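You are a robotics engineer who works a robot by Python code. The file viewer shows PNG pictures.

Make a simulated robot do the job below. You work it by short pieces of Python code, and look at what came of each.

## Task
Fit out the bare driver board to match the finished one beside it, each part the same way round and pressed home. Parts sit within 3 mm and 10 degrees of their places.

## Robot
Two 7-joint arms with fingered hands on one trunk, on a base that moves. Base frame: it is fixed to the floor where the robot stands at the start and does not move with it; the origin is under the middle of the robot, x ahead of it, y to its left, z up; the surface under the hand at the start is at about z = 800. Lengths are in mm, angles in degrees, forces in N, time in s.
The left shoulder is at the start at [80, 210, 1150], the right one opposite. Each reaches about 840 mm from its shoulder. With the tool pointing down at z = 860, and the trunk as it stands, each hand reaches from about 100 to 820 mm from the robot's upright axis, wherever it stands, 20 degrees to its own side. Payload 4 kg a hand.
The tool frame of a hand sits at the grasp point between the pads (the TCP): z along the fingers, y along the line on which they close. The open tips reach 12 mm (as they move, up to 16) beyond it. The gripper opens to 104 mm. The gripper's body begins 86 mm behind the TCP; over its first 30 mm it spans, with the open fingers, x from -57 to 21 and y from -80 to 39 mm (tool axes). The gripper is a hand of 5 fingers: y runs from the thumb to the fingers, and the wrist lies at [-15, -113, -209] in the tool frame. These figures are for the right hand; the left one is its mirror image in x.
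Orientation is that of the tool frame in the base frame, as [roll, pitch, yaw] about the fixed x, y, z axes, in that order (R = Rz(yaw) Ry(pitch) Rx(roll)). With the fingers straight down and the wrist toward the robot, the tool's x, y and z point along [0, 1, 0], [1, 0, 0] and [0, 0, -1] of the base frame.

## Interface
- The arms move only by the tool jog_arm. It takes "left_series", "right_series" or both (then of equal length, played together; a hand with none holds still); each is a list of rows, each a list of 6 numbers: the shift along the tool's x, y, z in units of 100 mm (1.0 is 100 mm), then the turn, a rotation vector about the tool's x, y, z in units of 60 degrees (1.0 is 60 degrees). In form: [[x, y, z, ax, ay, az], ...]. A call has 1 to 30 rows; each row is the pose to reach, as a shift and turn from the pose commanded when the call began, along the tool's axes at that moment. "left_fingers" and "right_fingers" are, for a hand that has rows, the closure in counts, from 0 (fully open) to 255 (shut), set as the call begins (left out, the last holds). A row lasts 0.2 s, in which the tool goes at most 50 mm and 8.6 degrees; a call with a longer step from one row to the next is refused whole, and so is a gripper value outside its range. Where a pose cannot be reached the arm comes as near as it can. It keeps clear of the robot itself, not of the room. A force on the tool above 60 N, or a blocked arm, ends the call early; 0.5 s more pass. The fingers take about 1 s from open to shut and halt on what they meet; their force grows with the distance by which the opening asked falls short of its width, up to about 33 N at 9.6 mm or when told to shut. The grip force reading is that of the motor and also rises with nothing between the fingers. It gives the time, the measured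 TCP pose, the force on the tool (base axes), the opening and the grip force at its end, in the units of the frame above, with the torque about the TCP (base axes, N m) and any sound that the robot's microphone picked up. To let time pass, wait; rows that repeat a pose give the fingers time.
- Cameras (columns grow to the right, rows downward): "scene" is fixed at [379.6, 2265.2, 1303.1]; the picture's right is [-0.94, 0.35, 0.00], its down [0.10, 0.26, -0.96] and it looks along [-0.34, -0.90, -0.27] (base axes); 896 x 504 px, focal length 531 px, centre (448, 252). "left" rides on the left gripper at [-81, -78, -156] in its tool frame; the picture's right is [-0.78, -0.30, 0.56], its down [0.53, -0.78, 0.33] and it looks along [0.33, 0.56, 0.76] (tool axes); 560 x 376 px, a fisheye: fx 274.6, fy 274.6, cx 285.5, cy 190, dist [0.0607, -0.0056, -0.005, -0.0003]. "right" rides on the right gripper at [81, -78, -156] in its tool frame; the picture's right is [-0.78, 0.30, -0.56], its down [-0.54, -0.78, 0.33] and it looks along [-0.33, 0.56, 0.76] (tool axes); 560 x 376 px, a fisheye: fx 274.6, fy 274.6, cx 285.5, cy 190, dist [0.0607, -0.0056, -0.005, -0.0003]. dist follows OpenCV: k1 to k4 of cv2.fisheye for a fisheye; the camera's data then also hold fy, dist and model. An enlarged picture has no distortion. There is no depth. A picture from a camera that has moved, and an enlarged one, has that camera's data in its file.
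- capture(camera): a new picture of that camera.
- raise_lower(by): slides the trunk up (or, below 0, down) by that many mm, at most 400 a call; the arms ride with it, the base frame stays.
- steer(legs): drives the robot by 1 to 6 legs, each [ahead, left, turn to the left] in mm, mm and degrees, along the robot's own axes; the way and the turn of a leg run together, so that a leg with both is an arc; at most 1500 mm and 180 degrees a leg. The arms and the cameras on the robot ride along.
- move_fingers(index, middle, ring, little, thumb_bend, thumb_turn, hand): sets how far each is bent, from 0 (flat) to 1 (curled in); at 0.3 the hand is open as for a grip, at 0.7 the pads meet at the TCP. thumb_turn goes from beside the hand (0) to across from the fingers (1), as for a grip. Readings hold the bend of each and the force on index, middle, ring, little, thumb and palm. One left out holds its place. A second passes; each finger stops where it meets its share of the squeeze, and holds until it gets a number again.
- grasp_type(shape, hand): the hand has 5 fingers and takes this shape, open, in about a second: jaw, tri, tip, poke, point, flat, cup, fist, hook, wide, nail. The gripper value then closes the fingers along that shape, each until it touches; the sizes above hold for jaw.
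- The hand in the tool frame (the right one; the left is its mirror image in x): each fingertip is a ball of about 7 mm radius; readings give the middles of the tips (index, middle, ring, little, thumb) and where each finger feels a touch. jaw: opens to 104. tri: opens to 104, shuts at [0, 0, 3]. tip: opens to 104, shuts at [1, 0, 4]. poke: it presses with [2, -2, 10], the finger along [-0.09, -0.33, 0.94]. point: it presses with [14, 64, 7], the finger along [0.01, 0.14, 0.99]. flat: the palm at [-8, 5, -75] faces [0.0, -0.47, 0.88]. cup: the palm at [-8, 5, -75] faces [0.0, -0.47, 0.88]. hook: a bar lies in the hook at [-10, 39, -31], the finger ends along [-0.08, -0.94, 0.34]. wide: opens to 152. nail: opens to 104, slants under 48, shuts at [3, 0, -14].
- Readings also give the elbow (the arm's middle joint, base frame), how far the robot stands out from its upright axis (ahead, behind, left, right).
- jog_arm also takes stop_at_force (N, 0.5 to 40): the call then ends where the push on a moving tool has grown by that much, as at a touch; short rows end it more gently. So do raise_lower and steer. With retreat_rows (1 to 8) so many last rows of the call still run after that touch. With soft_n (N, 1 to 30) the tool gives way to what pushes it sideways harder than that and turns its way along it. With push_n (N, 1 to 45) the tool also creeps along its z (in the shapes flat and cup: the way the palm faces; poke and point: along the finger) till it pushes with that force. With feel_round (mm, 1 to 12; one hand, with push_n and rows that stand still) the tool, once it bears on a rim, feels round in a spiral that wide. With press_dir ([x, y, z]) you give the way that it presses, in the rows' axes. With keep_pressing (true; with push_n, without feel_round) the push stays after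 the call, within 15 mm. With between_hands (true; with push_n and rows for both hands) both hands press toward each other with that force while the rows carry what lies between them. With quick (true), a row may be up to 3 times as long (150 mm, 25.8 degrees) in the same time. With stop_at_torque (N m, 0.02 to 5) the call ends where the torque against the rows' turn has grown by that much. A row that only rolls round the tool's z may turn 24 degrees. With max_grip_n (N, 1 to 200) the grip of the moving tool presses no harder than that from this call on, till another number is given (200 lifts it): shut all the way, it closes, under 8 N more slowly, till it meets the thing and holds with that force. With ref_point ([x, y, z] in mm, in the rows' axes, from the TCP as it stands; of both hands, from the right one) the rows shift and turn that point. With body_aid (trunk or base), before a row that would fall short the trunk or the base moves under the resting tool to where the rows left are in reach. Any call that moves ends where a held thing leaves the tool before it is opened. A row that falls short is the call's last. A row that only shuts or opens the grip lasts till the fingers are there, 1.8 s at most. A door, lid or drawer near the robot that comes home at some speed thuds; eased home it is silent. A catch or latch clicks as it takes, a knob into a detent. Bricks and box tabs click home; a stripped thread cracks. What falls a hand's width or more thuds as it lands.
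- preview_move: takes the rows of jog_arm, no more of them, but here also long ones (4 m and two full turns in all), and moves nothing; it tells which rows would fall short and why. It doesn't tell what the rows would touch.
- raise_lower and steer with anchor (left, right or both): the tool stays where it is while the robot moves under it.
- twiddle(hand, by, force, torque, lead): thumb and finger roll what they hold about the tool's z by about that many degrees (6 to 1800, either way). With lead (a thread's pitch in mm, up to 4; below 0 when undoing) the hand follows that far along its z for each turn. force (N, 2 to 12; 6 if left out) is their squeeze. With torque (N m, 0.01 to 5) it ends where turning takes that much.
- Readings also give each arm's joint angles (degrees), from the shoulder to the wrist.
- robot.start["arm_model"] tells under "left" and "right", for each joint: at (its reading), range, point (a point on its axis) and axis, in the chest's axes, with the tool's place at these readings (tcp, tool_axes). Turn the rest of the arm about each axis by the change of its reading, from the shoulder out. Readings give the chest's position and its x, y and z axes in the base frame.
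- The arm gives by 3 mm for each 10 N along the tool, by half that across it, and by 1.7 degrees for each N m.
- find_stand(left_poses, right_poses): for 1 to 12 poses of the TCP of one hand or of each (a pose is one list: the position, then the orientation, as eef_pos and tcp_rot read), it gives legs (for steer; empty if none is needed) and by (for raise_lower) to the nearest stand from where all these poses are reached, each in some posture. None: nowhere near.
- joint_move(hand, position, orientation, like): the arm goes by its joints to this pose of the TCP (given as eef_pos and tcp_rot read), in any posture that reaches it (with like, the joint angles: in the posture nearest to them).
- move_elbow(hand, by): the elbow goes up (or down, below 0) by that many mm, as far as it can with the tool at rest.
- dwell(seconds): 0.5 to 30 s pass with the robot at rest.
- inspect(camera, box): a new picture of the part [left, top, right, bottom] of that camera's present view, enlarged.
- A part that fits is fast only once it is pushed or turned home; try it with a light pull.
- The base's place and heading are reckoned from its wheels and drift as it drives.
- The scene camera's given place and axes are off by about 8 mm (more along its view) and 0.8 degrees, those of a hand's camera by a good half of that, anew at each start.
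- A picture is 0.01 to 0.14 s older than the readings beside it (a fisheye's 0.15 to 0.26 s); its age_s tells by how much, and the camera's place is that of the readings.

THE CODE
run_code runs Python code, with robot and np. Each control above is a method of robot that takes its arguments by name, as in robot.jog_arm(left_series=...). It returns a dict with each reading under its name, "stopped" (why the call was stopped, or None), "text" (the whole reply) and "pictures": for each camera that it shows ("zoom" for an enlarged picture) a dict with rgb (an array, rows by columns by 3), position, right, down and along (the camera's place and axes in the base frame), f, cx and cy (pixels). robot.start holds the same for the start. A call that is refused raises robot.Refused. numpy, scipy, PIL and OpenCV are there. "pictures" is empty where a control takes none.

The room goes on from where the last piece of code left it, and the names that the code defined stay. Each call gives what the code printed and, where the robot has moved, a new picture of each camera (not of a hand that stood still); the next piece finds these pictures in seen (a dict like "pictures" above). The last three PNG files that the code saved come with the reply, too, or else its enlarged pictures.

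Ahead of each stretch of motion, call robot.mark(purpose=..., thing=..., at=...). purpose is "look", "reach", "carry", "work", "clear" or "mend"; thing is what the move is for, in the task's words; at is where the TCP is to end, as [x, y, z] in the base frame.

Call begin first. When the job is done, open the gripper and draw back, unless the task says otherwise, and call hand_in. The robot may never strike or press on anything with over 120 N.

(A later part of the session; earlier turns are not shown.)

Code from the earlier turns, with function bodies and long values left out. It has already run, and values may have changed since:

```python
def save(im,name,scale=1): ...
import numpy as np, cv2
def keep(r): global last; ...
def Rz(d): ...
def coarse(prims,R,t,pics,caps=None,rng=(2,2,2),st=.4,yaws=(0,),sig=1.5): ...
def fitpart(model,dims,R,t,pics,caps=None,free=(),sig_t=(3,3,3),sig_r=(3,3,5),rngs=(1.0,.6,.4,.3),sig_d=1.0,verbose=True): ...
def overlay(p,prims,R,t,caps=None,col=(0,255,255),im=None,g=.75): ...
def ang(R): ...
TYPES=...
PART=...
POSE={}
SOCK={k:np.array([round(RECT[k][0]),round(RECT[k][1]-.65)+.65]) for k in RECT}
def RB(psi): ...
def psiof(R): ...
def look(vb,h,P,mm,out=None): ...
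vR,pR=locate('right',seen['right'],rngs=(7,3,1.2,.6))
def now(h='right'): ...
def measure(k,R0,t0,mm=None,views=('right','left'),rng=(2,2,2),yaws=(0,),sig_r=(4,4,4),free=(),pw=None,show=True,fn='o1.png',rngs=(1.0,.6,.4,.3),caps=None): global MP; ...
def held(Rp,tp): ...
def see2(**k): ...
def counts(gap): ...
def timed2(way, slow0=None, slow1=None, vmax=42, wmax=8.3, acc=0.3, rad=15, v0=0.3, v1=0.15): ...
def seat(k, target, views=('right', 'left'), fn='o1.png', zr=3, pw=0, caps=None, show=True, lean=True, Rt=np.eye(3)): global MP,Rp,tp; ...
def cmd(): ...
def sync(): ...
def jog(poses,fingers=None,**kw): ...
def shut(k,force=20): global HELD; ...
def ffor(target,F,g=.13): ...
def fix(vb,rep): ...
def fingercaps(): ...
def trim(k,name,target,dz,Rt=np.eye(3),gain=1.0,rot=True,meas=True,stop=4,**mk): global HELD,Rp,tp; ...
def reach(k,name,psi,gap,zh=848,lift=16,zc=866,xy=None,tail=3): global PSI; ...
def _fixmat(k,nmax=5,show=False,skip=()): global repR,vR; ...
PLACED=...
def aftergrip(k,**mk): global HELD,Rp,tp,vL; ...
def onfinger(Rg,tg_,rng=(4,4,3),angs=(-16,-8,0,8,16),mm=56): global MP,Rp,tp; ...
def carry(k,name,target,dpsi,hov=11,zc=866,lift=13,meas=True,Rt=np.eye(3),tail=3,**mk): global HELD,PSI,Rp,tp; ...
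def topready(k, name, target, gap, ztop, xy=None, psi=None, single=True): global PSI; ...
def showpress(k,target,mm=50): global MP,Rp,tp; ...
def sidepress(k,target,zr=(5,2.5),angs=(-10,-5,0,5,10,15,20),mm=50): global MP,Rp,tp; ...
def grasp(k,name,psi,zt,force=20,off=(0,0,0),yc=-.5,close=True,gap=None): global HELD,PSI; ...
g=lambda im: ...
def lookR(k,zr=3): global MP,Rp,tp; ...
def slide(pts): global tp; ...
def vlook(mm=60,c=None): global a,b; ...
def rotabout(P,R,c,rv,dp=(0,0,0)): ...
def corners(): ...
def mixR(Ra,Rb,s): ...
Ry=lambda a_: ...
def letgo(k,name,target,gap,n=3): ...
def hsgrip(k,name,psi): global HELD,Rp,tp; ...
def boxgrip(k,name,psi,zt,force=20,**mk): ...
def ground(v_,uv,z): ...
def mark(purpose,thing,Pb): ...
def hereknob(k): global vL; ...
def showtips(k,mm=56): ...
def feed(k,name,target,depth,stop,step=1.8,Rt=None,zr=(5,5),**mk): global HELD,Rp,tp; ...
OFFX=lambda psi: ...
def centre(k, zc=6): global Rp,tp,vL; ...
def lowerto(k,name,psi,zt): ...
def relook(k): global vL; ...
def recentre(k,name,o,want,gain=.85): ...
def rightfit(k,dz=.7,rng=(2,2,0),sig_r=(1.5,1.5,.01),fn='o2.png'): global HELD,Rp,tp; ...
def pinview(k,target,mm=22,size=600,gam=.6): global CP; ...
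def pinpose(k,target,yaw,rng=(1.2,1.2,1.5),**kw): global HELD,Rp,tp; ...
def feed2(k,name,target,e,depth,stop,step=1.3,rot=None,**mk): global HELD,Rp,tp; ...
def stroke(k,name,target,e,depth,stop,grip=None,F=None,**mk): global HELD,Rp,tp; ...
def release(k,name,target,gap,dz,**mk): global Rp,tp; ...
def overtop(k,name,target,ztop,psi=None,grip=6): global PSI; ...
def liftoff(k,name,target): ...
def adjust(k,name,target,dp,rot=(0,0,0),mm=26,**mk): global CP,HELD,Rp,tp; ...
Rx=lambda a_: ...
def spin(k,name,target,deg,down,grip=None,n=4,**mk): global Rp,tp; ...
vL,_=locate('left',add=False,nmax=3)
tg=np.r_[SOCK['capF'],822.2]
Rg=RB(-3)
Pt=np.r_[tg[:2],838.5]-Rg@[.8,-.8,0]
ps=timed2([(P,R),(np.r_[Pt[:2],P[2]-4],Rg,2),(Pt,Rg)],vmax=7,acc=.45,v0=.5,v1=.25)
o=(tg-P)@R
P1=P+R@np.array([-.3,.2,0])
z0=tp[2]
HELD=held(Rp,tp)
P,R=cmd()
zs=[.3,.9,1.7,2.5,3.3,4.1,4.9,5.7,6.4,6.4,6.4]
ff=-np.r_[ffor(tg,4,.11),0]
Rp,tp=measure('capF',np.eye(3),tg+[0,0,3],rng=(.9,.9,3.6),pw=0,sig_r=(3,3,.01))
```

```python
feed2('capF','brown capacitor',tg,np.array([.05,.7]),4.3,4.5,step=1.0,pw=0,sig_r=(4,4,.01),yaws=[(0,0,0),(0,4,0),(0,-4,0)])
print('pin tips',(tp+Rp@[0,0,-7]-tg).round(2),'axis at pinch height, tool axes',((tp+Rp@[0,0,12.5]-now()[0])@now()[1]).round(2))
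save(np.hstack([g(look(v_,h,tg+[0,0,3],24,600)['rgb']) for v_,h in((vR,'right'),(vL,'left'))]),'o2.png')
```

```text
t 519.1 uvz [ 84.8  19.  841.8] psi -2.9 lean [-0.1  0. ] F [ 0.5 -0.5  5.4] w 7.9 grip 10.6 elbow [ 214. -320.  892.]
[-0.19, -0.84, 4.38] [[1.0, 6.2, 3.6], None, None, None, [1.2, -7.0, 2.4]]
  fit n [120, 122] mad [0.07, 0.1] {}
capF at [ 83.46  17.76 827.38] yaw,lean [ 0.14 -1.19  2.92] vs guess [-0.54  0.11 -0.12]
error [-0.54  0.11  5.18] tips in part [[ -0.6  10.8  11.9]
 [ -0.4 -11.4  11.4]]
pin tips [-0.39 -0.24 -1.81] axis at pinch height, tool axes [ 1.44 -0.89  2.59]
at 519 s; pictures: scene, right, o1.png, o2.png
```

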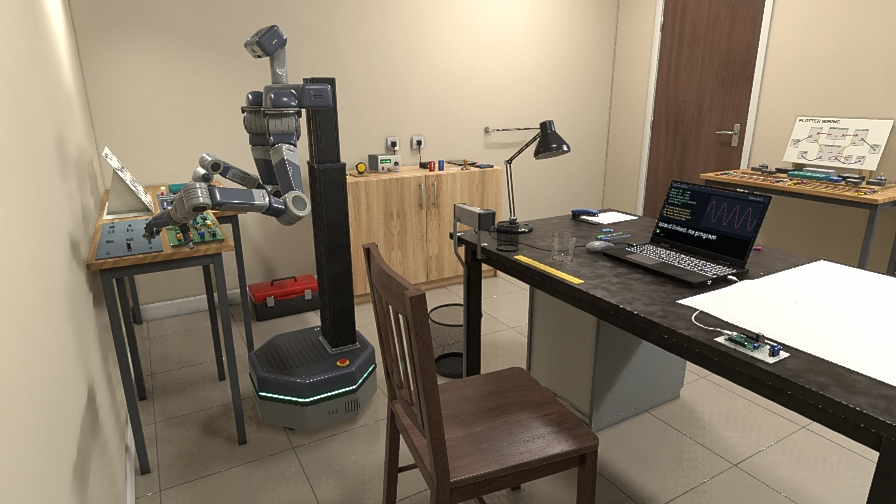

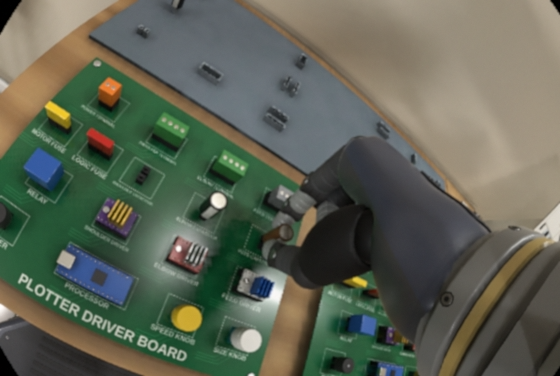

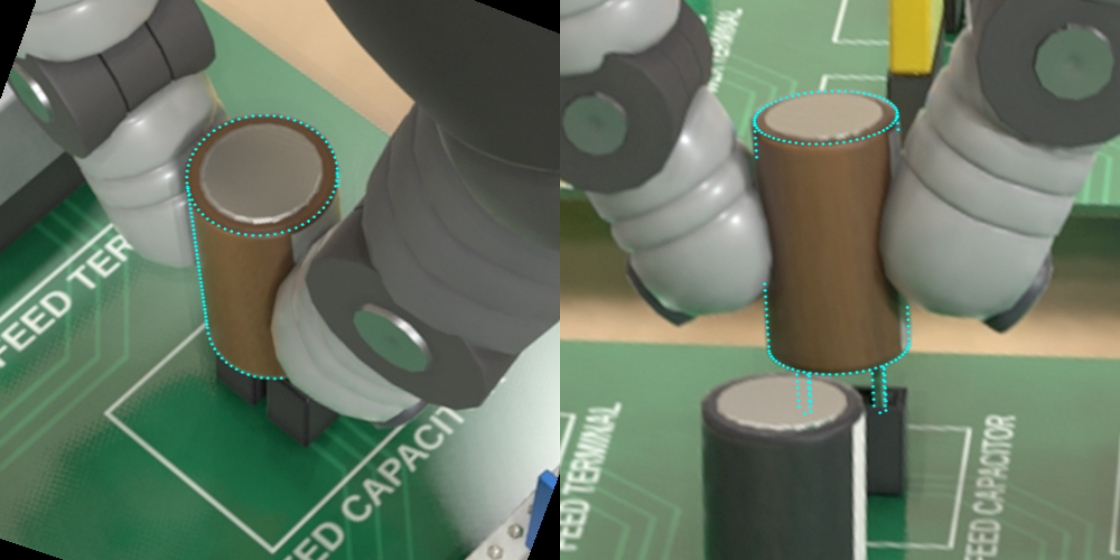

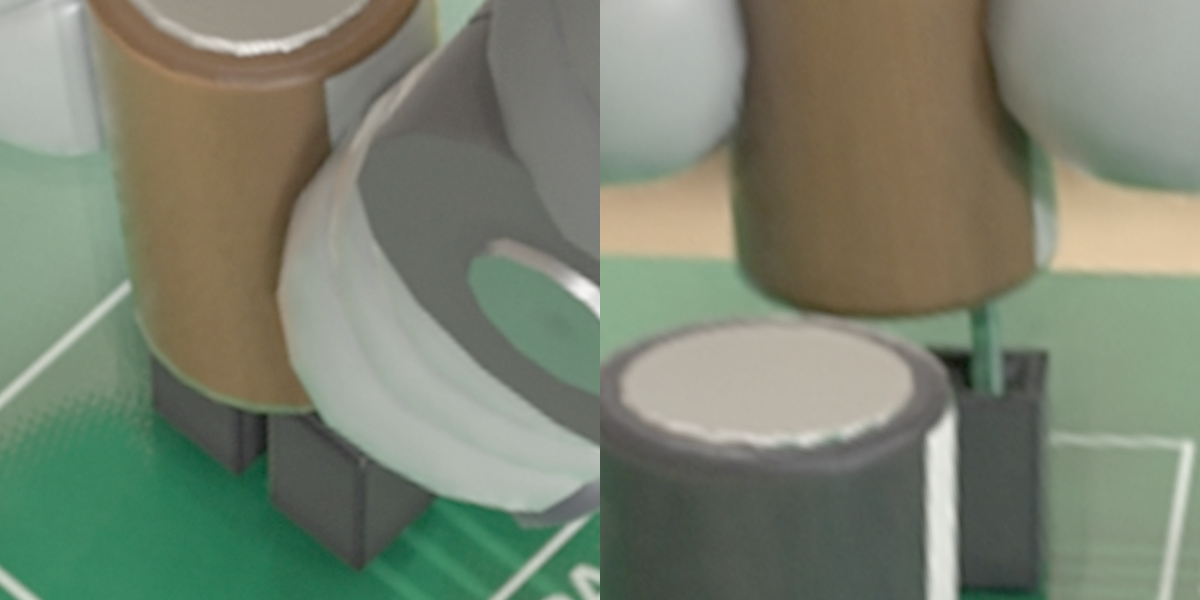

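```python
stroke('capF','brown capacitor',tg,np.array([.4,-.8]),8.0,9,F=5,pw=0,sig_r=(4,4,.01),yaws=[(0,0,0),(0,4,0),(0,-4,0)])
print('axis at pinch height, tool axes',((tp+Rp@[0,0,12.5]-now()[0])@now()[1]).round(2),last['right_fingertips'][0],last['right_fingertips'][4])
save(np.hstack([g(look(v_,h,tg+[0,0,3],24,600)['rgb']) for v_,h in((vR,'right'),(vL,'left'))]),'o2.png')
```

```text
t 521.4 uvz [ 85.9  18.7 837.6] psi -2.9 lean [-0.2  0.1] F [0.  2.5 8.3] w 8.4 grip 11.2 elbow [ 220. -326.  892.]
   !! ['heard: snap']
[1.85, 0.15, 8.03] [[0.3, 6.8, 4.3], None, None, None, [0.8, -7.0, 2.8]]
  fit n [104, 90] mad [0.06, 0.11] {}
capF at [ 83.42  17.28 822.45] yaw,lean [ 0.13 -0.1   0.87] vs guess [-0.58 -0.37 -0.39]
error [-0.58 -0.37  0.25] tips in part [[ -0.3  10.8  10.8]
 [  0.  -10.5  11.8]]
axis at pinch height, tool axes [ 1.72 -0.92  1.77] [2.6, 9.8, 3.7] [1.1, -11.4, 2.3]
at 521 s; pictures: scene, right, o1.png, o2.png
```

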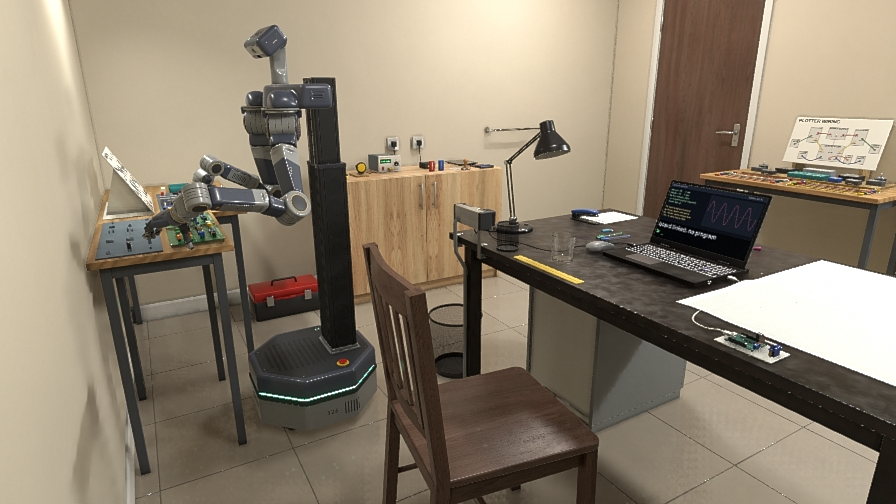

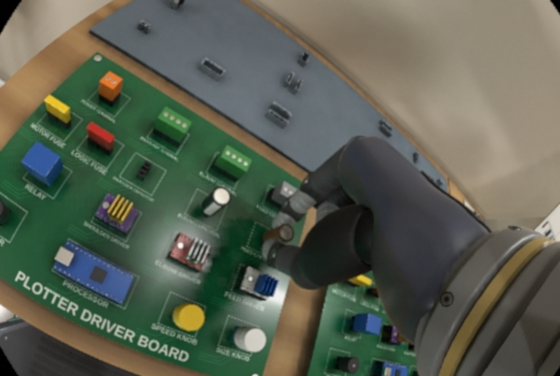

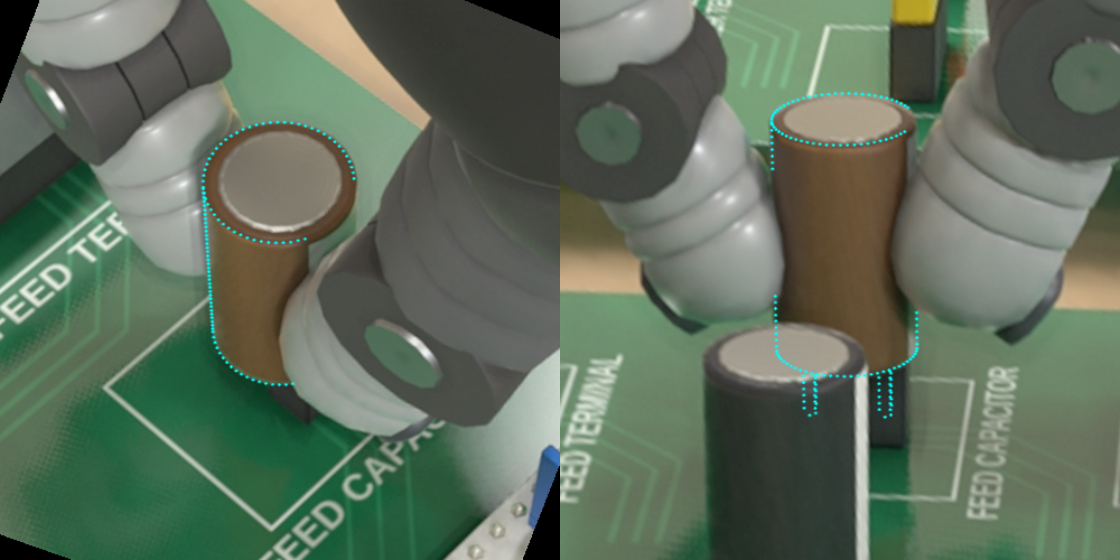

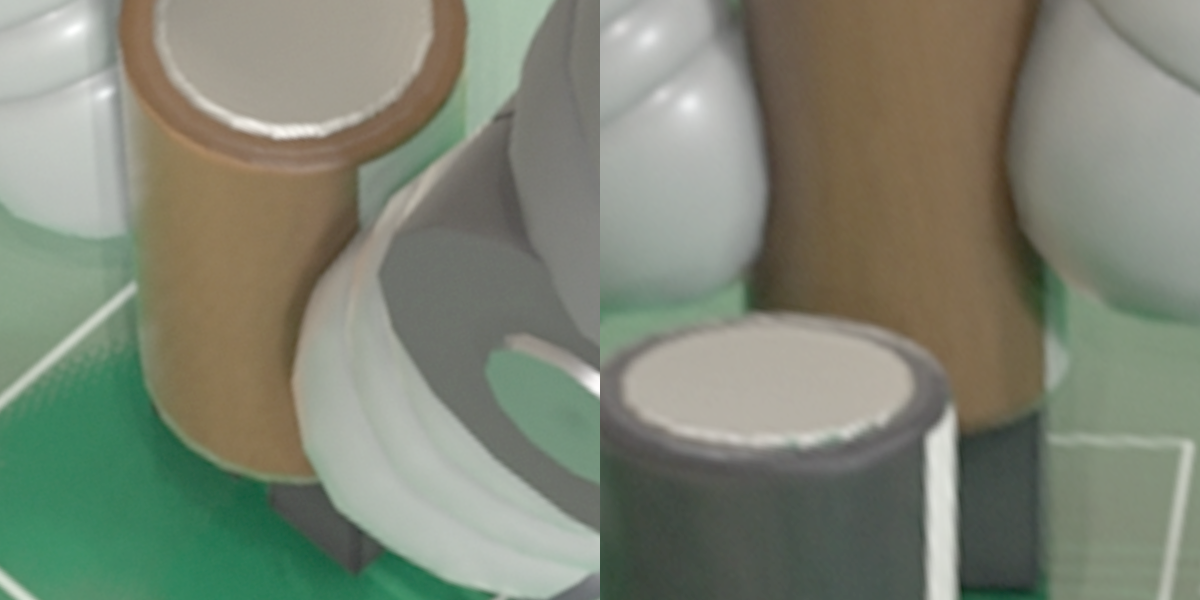

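```python
MEND=False
PLACED['capF']=(np.eye(3),tg.copy());sync();P,R=cmd();mark('clear','brown capacitor',P+[0,0,24])
jog([(P,R)]*3,counts(21))
PSI=psiof(now()[1]);print(PSI)
if 'pop' not in last['text']: print(reach('capA','black capacitor',0,24,zh=854,lift=24,zc=876))
```

```text
t 524.2 uvz [ 84.7  18.6 837.6] psi -3.0 lean [-0.2  0.2] F [-0.4 -0.3 -0.1] w 19.3 grip 0.0 elbow [ 219. -322.  888.]
-2.9864255743337513
t 527.1 uvz [-104.2  203.9  847.7] psi -0.2 lean [ 0.2 -0.1] F [-0.3 -0.2  0.6] w 25.6 grip 0.1 elbow [  38. -175.  986.]
mat fix [-0.16  0.28  0.05  0.    0.    0.01] [('capA', 0.0)]
hand - asked [-0.04 -1.21 -5.6 ]
True
at 527 s; pictures: scene, right, o1.png
```

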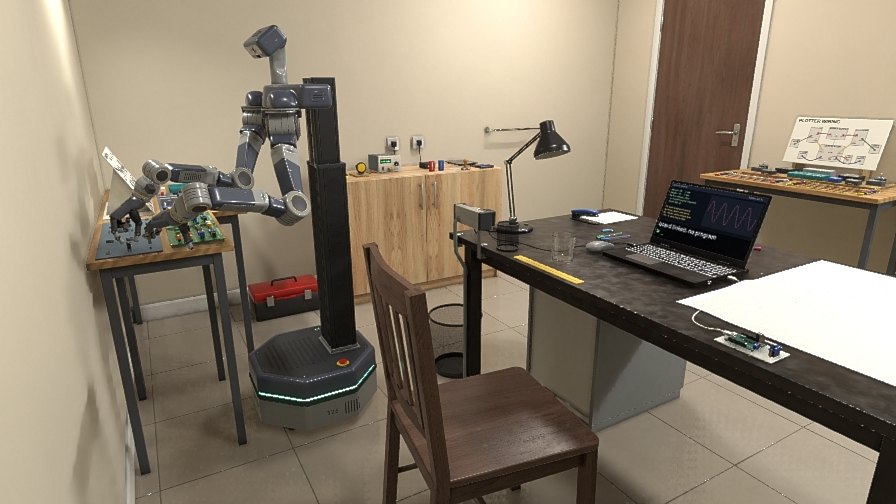

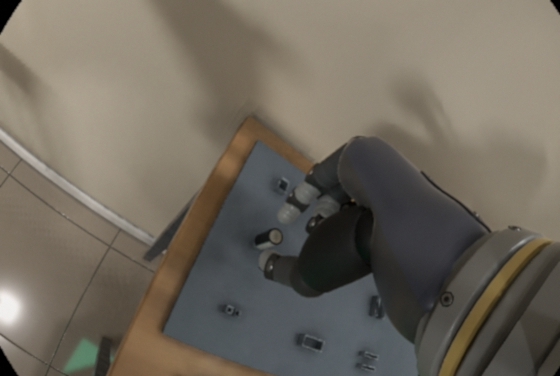

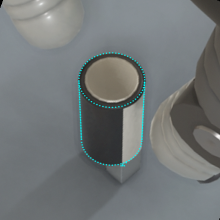

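```python
o=lowerto('capA','black capacitor',0,831.8)
```

```text
t 528.4 uvz [-106.6  203.3  830.6] psi -0.1 lean [ 0.2 -0.2] F [1.1 0.8 0.3] w 25.6 grip 0.0 elbow [  40. -173.  981.]
mat fix [-0.96 -0.75 -0.87 -0.01  0.01  0.  ] [('capA', 0.0)]
part in tool axes [ 0.2   0.08 14.49] tips [1.6, 18.1, 3.1] [0.2, -18.9, 2.7]
at 528 s; pictures: scene, right, o1.png
```

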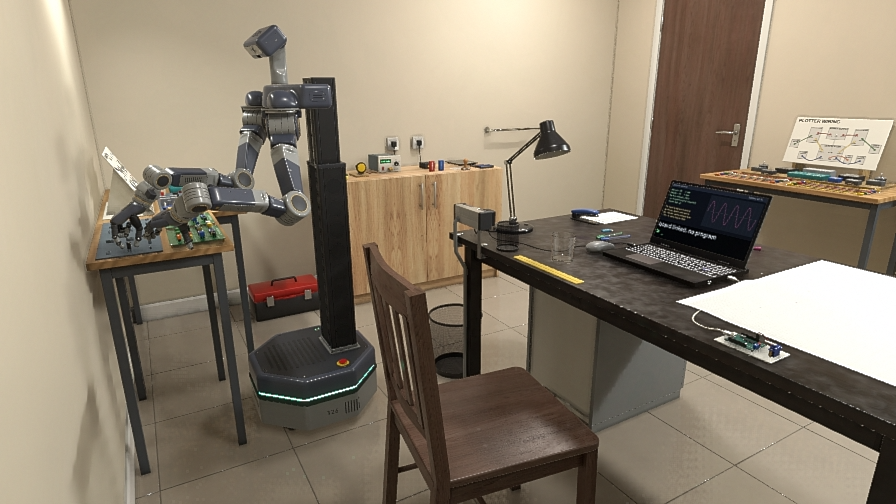

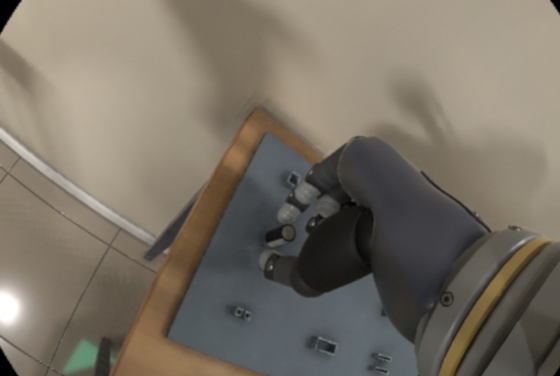

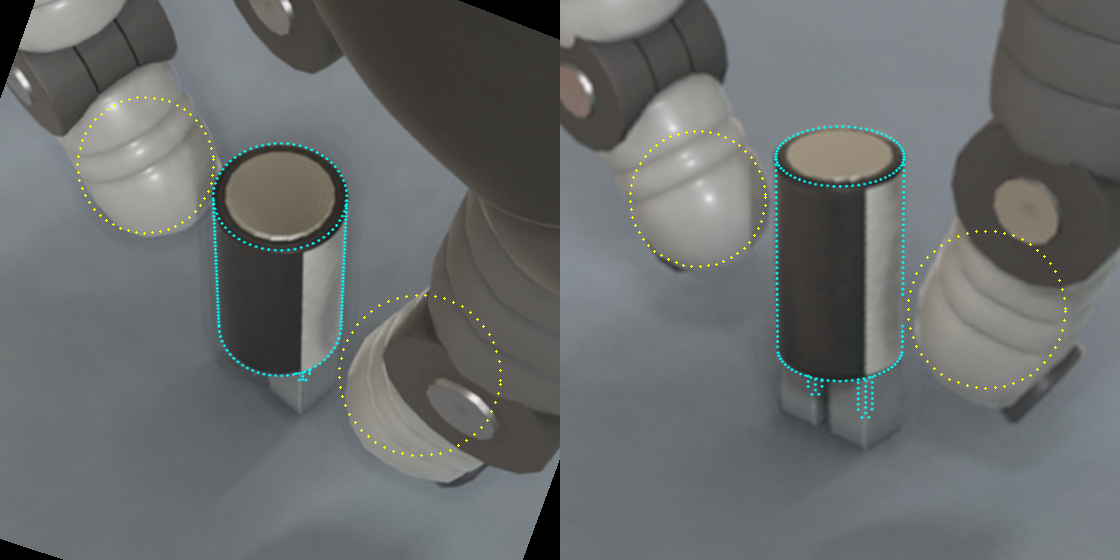

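```python
shut('capA',7.5)
aftergrip('capA',pw=0,sig_r=(3,3,.01),yaws=[(0,0,0),(0,3,0),(0,-3,0)]);print('axis at pinch height, tool axes',((tp+Rp@[0,0,12.5]-now()[0])@now()[1]).round(2))
```

```text
t 529.9 uvz [-104.9  204.7  830.5] psi -0.1 lean [ 0.2 -0. ] F [-0.   0.9  0.2] w 8.1 grip 7.2 elbow [  40. -173.  981.]
touch [[-0.9, 5.9, 4.3], None, None, None, [-1.0, -6.7, 2.9]] tips [1.1, 10.2, 4.5] [0.2, -12.1, 3.9]
mat fix [0. 0. 0. 0. 0. 0.] []
  fit n [94, 91] mad [0.07, 0.07] {}
capA at [-102.28  206.3   814.69] yaw,lean [ 0.04  1.45 -1.11] vs guess [ 2.72  1.65 -2.21]
in hand [-1.54  0.83 16.71]
axis at pinch height, tool axes [-1.9   0.57  4.21]
at 530 s; pictures: scene, right, o2.png
```

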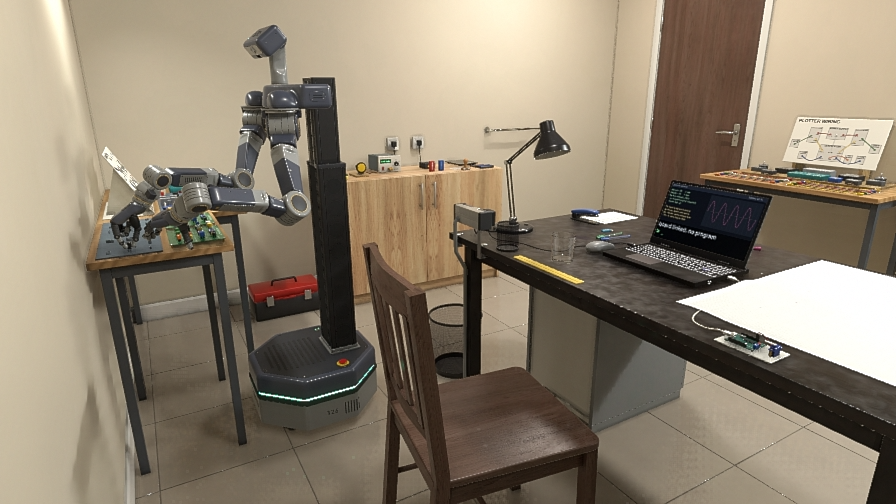

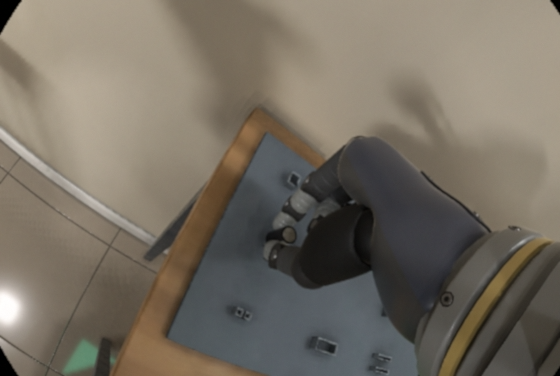

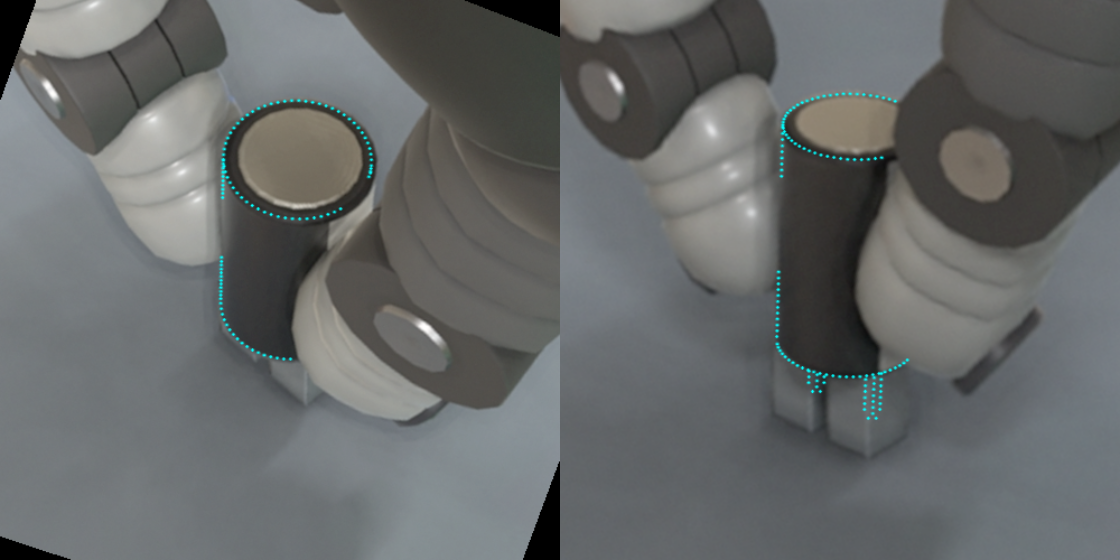

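```python
P,R=cmd();P1=P+R@np.array([-1.25,0,0]);mark('reach','black capacitor',P1)
jog([(P,R),(P,R),((P+P1)/2,R),(P1,R),(P1,R),(P1,R)],counts(20))
def inray(k,z=None,y=None,fn='o1.png'):
    # pose of a round part in tool axes from the hand camera alone; depth along the ray fixed by z or y
    global vR,Rp,tp,HELD
    _fixmat(None,skip=(k,));sync();P,R=now();mod,d=TYPES[PART[k][0]];R0=POSE[k][0];t0=P+R@[.3,-.4,14.7];cp=fingercaps();q=look(vR,'right',t0+[0,0,9],50,500)
    R_,t_=coarse(mod(d),R0,t0,[q],cp,rng=(2.5,2.5,0),yaws=[(0,0,0),(0,3,0),(0,-3,0)]);Rp,tp,_=fitpart(mod,d,R_,t_,[q],cp,sig_t=(2,2,.02),sig_r=(2,2,.01))
    save(overlay(q,mod(d),Rp,tp,cp),fn);a=(tp+Rp@[0,0,11.5]-P)@R;ray=(tp+Rp@[0,0,11.5]-vR['position'])@R
    if y is not None: s=(y-a[1])/ray[1];a=a+s*ray;tp=tp+R@(s*ray)
    HELD=held(Rp,tp);print('axis at pinch',a.round(2),'bottom',HELD[1].round(2),'lean',ang(Rp).round(1),last['right_fingertips'][0],last['right_fingertips'][4]);return a
a=inray('capA')
```

```text
t 531.9 uvz [-102.4  206.   831.3] psi -0.0 lean [ 0.1 -0.2] F [ 0.1 -0.  -0.8] w 19.0 grip 0.2 elbow [  39. -178.  978.]
mat fix [0. 0. 0. 0. 0. 0.] []
  fit n [153] mad [0.09] {}
axis at pinch [ 0.55 -0.08  3.19] bottom [ 0.57  0.17 14.69] lean [-0.  -0.1 -1.1] [-0.2, 16.0, 4.1] [0.0, -17.3, 3.3]
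at 532 s; pictures: scene, right, o1.png
```

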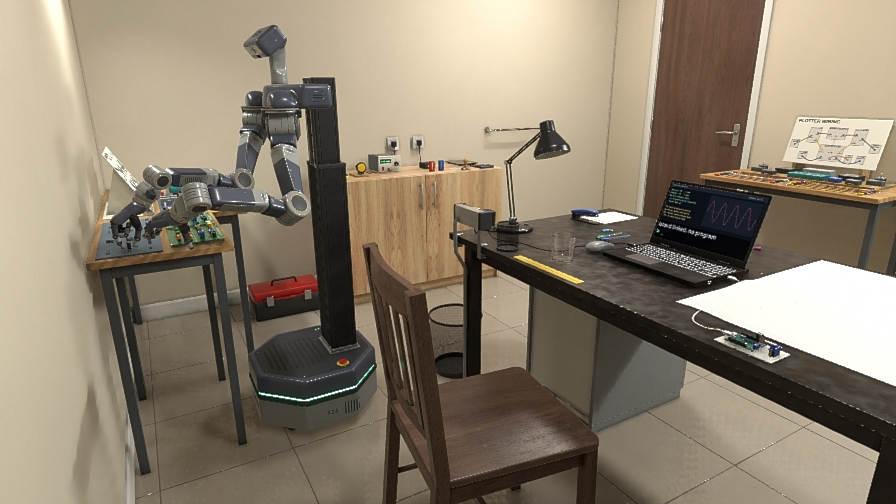

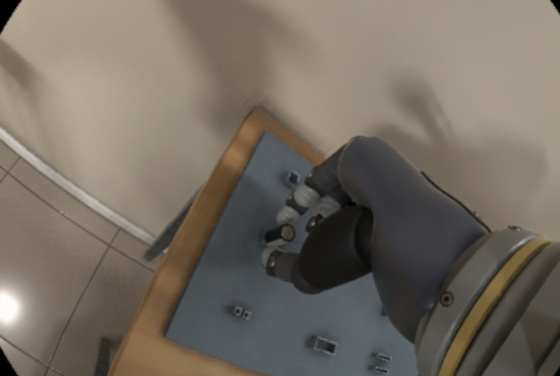

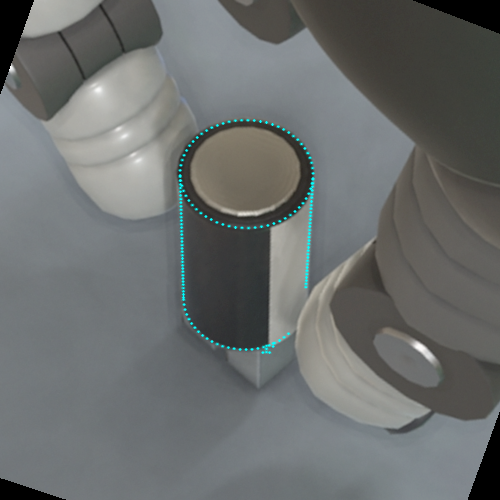

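```python
shut('capA',7.5)
T=np.array(last['right_fingertips'])[[0,4]];a=inray('capA',y=T[:,1].mean()+.5)
```

```text
t 533.2 uvz [-102.6  205.9  830.8] psi -0.0 lean [ 0.3 -0.2] F [0.1 0.1 0. ] w 10.7 grip 3.3 elbow [  39. -178.  978.]
touch [[1.7, 6.9, 3.9], None, None, None, [-0.2, -6.9, 3.1]] tips [1.2, 11.8, 3.4] [0.1, -12.0, 3.3]
mat fix [0. 0. 0. 0. 0. 0.] []
  fit n [123] mad [0.06] {}
axis at pinch [1.08 0.4  2.91] bottom [ 1.05  0.18 14.41] lean [ 0.  -0.4  1.3] [1.2, 11.8, 3.4] [0.1, -12.0, 3.3]
at 533 s; pictures: scene, right, o1.png
```

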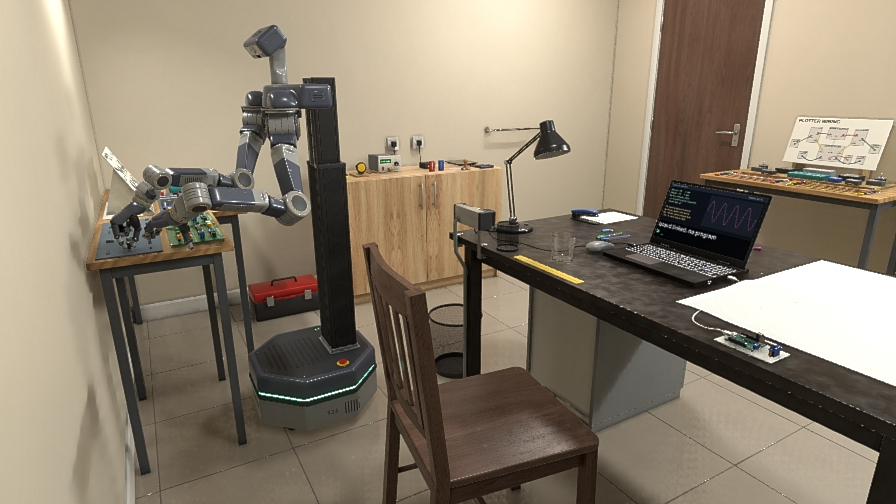

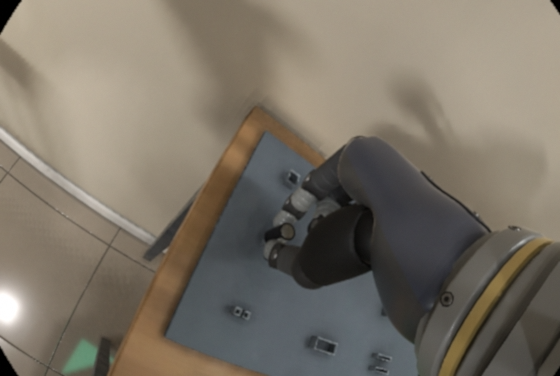

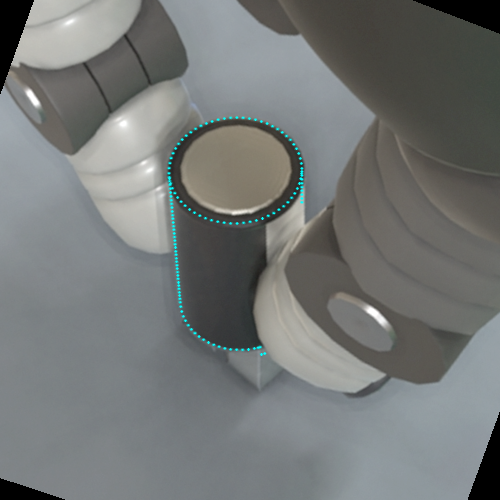

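```python
keep(robot.dwell(seconds=.5));print(last['right_gripper_force'])
if last['right_gripper_force']<5: shut('capA',8);
T=np.array(last['right_fingertips'])[[0,4]];a=inray('capA',y=T[:,1].mean()+.5)
tg=np.r_[SOCK['capS'],822.2];print(tg)
if abs(a[0]-.9)<1.1 and last['right_gripper_force']>5:
    print(carry('capA','black capacitor',tg,0,hov=13,zc=870,lift=14,pw=0,sig_r=(4,4,.01),yaws=[(0,0,0),(0,5,0),(0,-5,0)],rng=(2.4,2.4,2.4)))
    print('pin tips',(tp+Rp@[0,0,-7]-tg).round(2),'axis at pinch height, tool axes',((tp+Rp@[0,0,11.5]-now()[0])@now()[1]).round(2),last['right_fingertips'][0],last['right_fingertips'][4])
    save(np.hstack([g(look(v_,h,tg+[0,0,6],30,600)['rgb']) for v_,h in((vR,'right'),(vL,'left'))]),'o2.png')
```

```text
3.7
t 534.0 uvz [-102.6  205.8  830.8] psi -0.0 lean [ 0.2 -0.2] F [0.3 0.1 0.8] w 9.8 grip 3.4 elbow [  39. -178.  978.]
touch [[1.1, 6.7, 3.6], None, None, None, [1.1, -6.3, 3.7]] tips [1.2, 11.8, 3.4] [0.1, -12.0, 3.3]
mat fix [0. 0. 0. 0. 0. 0.] []
  fit n [123] mad [0.05] {}
axis at pinch [1.24 0.4  2.83] bottom [ 1.24  0.22 14.33] lean [ 0.  -0.2  1.1] [1.2, 11.8, 3.4] [0.1, -12.0, 3.3]
[-20.    17.65 822.2 ]
at 534 s; pictures: scene, o1.png
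```

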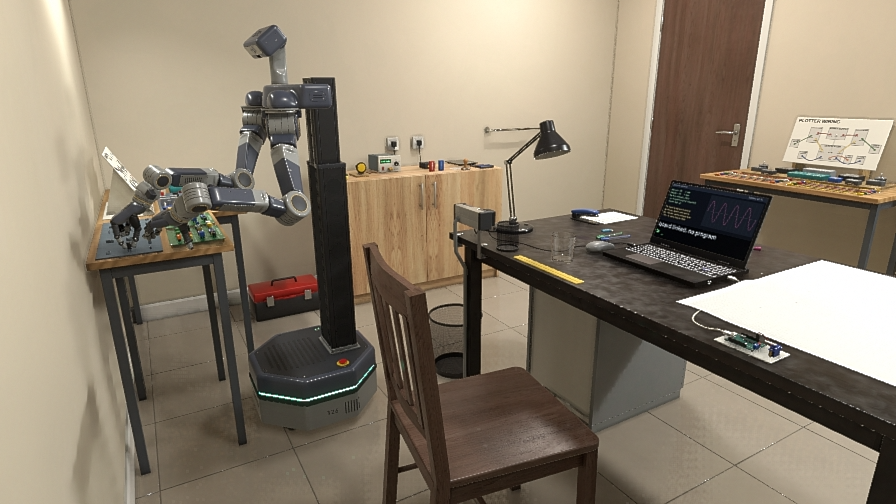

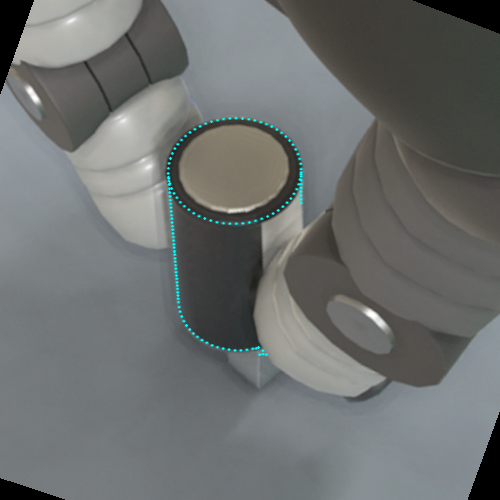

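```python
print(carry('capA','black capacitor',tg,0,hov=13,zc=870,lift=14,pw=0,sig_r=(4,4,.01),yaws=[(0,0,0),(0,5,0),(0,-5,0)],rng=(2.4,2.4,2.4)))
print('pin tips',(tp+Rp@[0,0,-7]-tg).round(2),'axis at pinch height, tool axes',((tp+Rp@[0,0,11.5]-now()[0])@now()[1]).round(2),last['right_fingertips'][0],last['right_fingertips'][4])
save(np.hstack([g(look(v_,h,tg+[0,0,6],30,600)['rgb']) for v_,h in((vR,'right'),(vL,'left'))]),'o2.png')
```

```text
t 536.9 uvz [-17.5  18.7 852.4] psi 0.1 lean [-0.1  1. ] F [-1.  -0.   0.5] w 8.8 grip 3.4 elbow [ 159. -296.  895.]
  fit n [123, 126] mad [0.06, 0.07] {}
capA at [-19.93  16.47 836.04] yaw,lean [ 0.05  0.1  -1.2 ] vs guess [-0.4  -0.41  0.14]
error to socket [ 0.07 -1.18 13.84] hand-asked [ 0.51 -0.8   0.7 ] in hand [ 1.64 -0.19 14.18]
True
pin tips [ 0.06 -1.03  6.85] axis at pinch height, tool axes [ 1.66 -0.23  2.68] [1.2, 11.8, 3.4] [0.1, -12.0, 3.3]
at 537 s; pictures: scene, right, o1.png, o2.png
```

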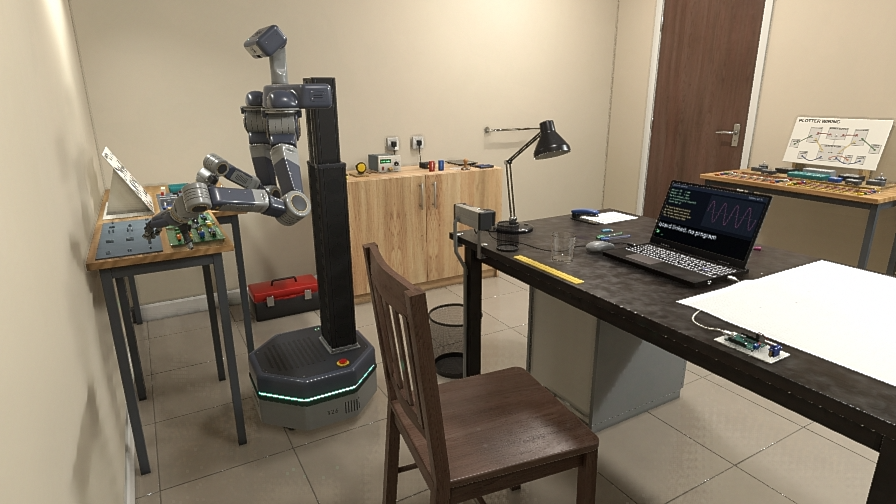

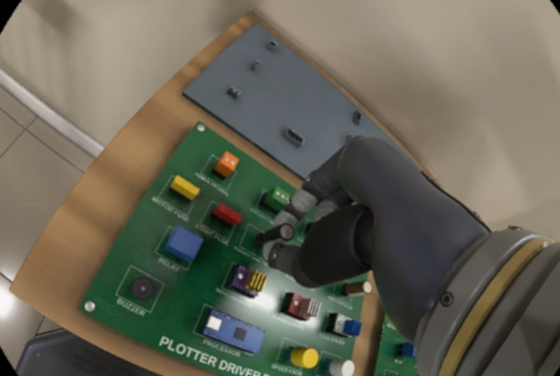

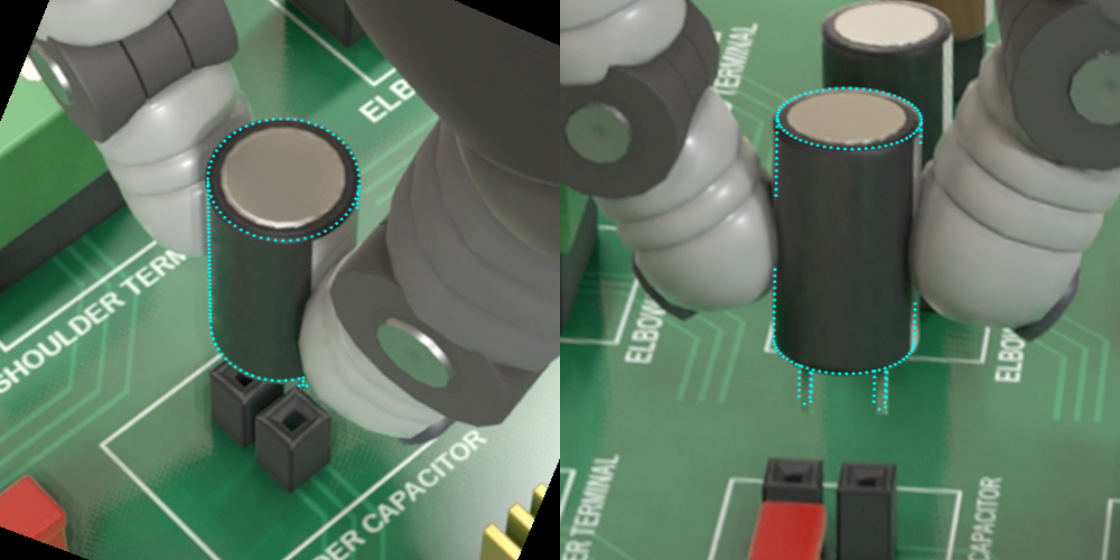

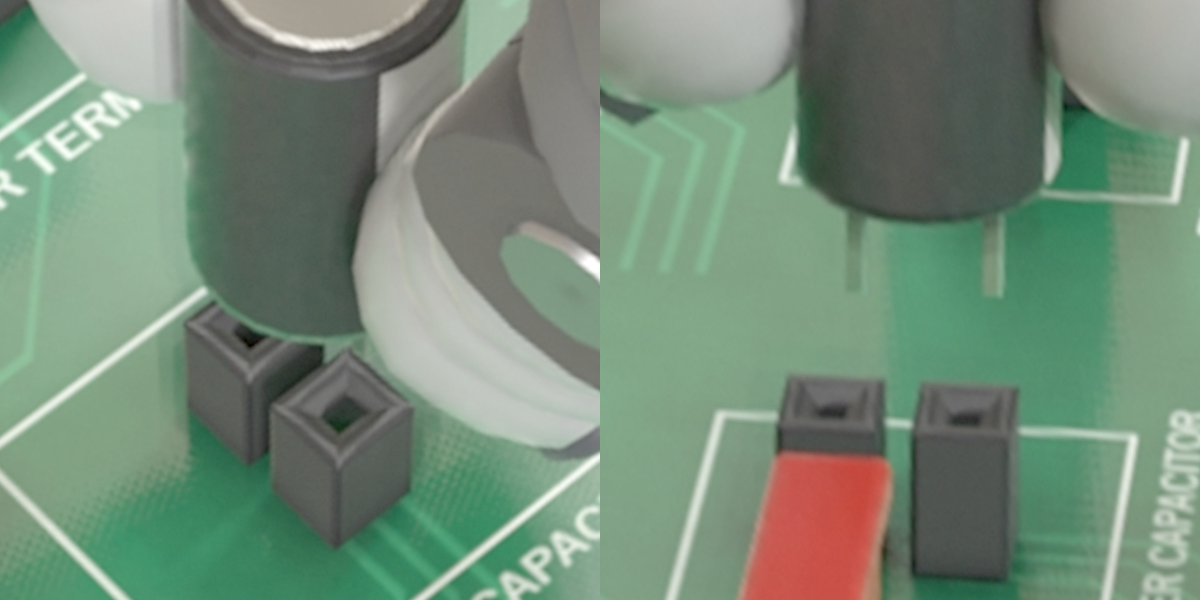

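```python
Rp=Rz(3.5)@Rp
trim('capA','black capacitor',tg+[-.3,0,0],8.5,pw=0,sig_r=(3,3,.01),rot=True,gain=.85,yaws=[(0,0,0),(0,3,0),(0,-3,0)])
print('pin tips',(tp+Rp@[0,0,-7]-tg).round(2),'axis at pinch height, tool axes',((tp+Rp@[0,0,11.5]-now()[0])@now()[1]).round(2))
save(np.hstack([g(look(v_,h,tg+[0,0,3],24,600)['rgb']) for v_,h in((vR,'right'),(vL,'left'))]),'o2.png')
```

```text
t 538.3 uvz [-19.5  17.3 845. ] psi -3.5 lean [-0.1 -0.2] F [-0.7 -0.1  0.1] w 8.8 grip 4.0 elbow [ 152. -296.  897.]
  fit n [124, 126] mad [0.05, 0.06] {}
capA at [-21.46  17.49 831.43] yaw,lean [ 0.07 -0.39 -0.39] vs guess [ 0.11  0.04 -0.01]
error to socket [-1.16 -0.16  9.23] hand-asked [-1.32 -0.01  0.74] asked move [-0.34  1.17 -5.34] in hand [ 1.54 -0.15 14.19]
pin tips [-1.41 -0.11  2.23] axis at pinch height, tool axes [ 1.61 -0.24  2.69]
at 538 s; pictures: scene, right, o1.png, o2.png
```

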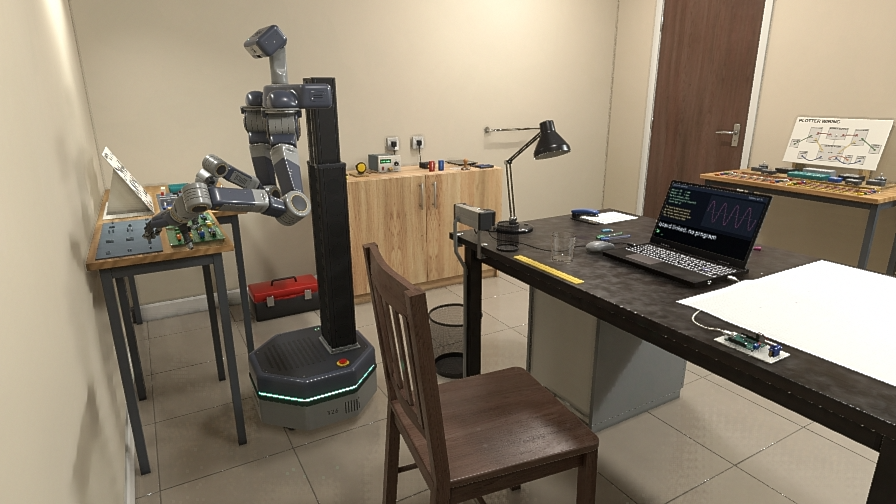

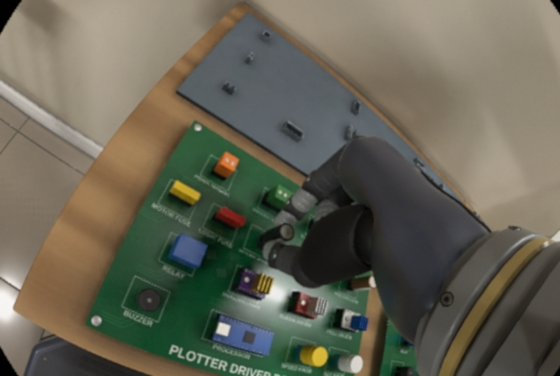

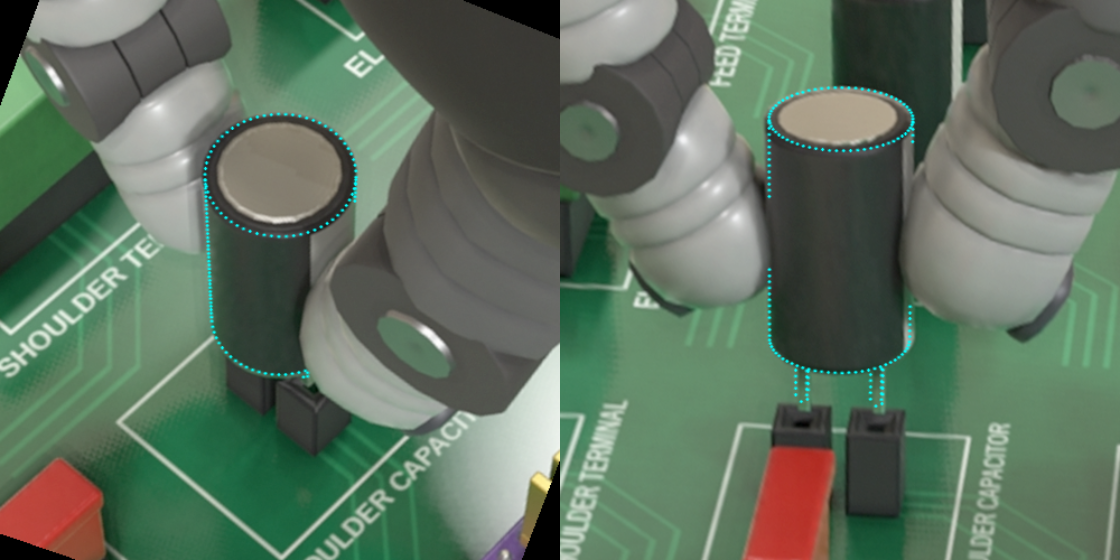

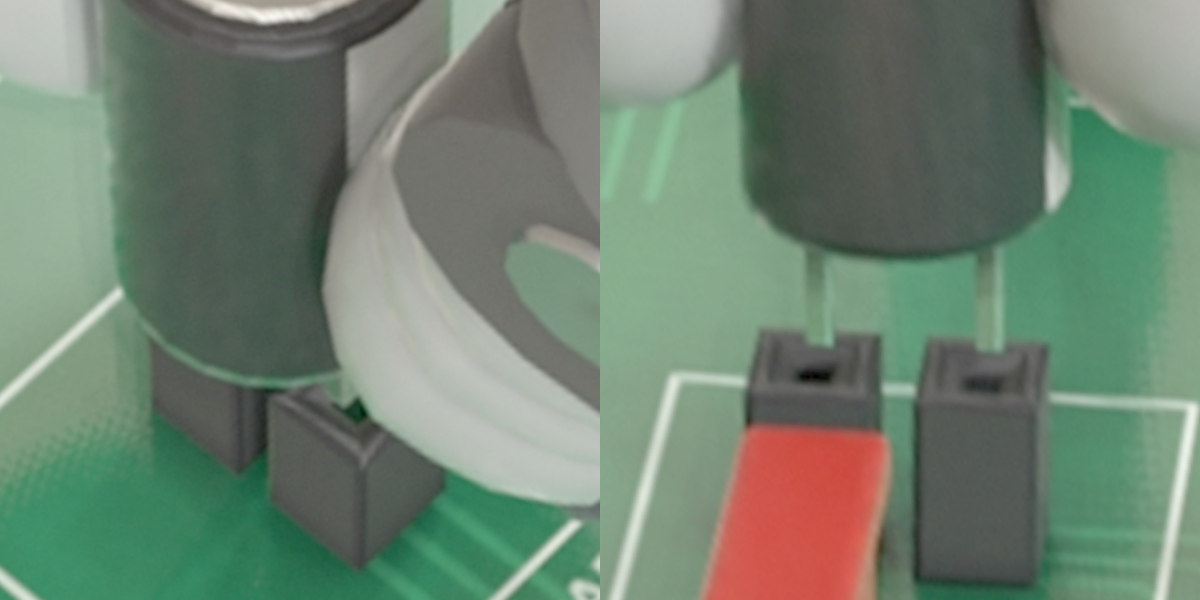

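```python
feed2('capA','black capacitor',tg,np.array([1.0,.1]),5.2,4,step=1.0,pw=0,sig_r=(4,4,.01),yaws=[(0,0,0),(0,4,0),(0,-4,0)])
print('pin tips',(tp+Rp@[0,0,-7]-tg).round(2),'axis at pinch height, tool axes',((tp+Rp@[0,0,11.5]-now()[0])@now()[1]).round(2))
save(np.hstack([g(look(v_,h,tg+[0,0,3],24,600)['rgb']) for v_,h in((vR,'right'),(vL,'left'))]),'o2.png')
```

```text
t 540.6 uvz [-17.7  18.2 840.5] psi -3.5 lean [-0.  -0.1] F [ 0.8 -0.1  2.9] w 10.6 grip 7.7 elbow [ 158. -299.  896.]
   !! ["stopped in row 9 (right hand): the force on the tool changed by as much as was asked; the commanded pose now lies on the row's line, as far along as the tool got"]
[0.59, 0.39, 3.3] [[2.0, 7.7, 4.2], None, None, None, [0.9, -5.8, 2.7]]
  fit n [126, 127] mad [0.06, 0.1] {}
capA at [-20.23  17.9  827.86] yaw,lean [-0.01  2.12  0.  ] vs guess [-0.23  0.25  0.63]
error [-0.23  0.25  5.66] tips in part [[  2.   11.3   8.7]
 [  1.6 -11.7   9.5]]
pin tips [-0.49  0.25 -1.34] axis at pinch height, tool axes [ 2.29 -0.43  1.27]
at 541 s; pictures: scene, right, o1.png, o2.png
```

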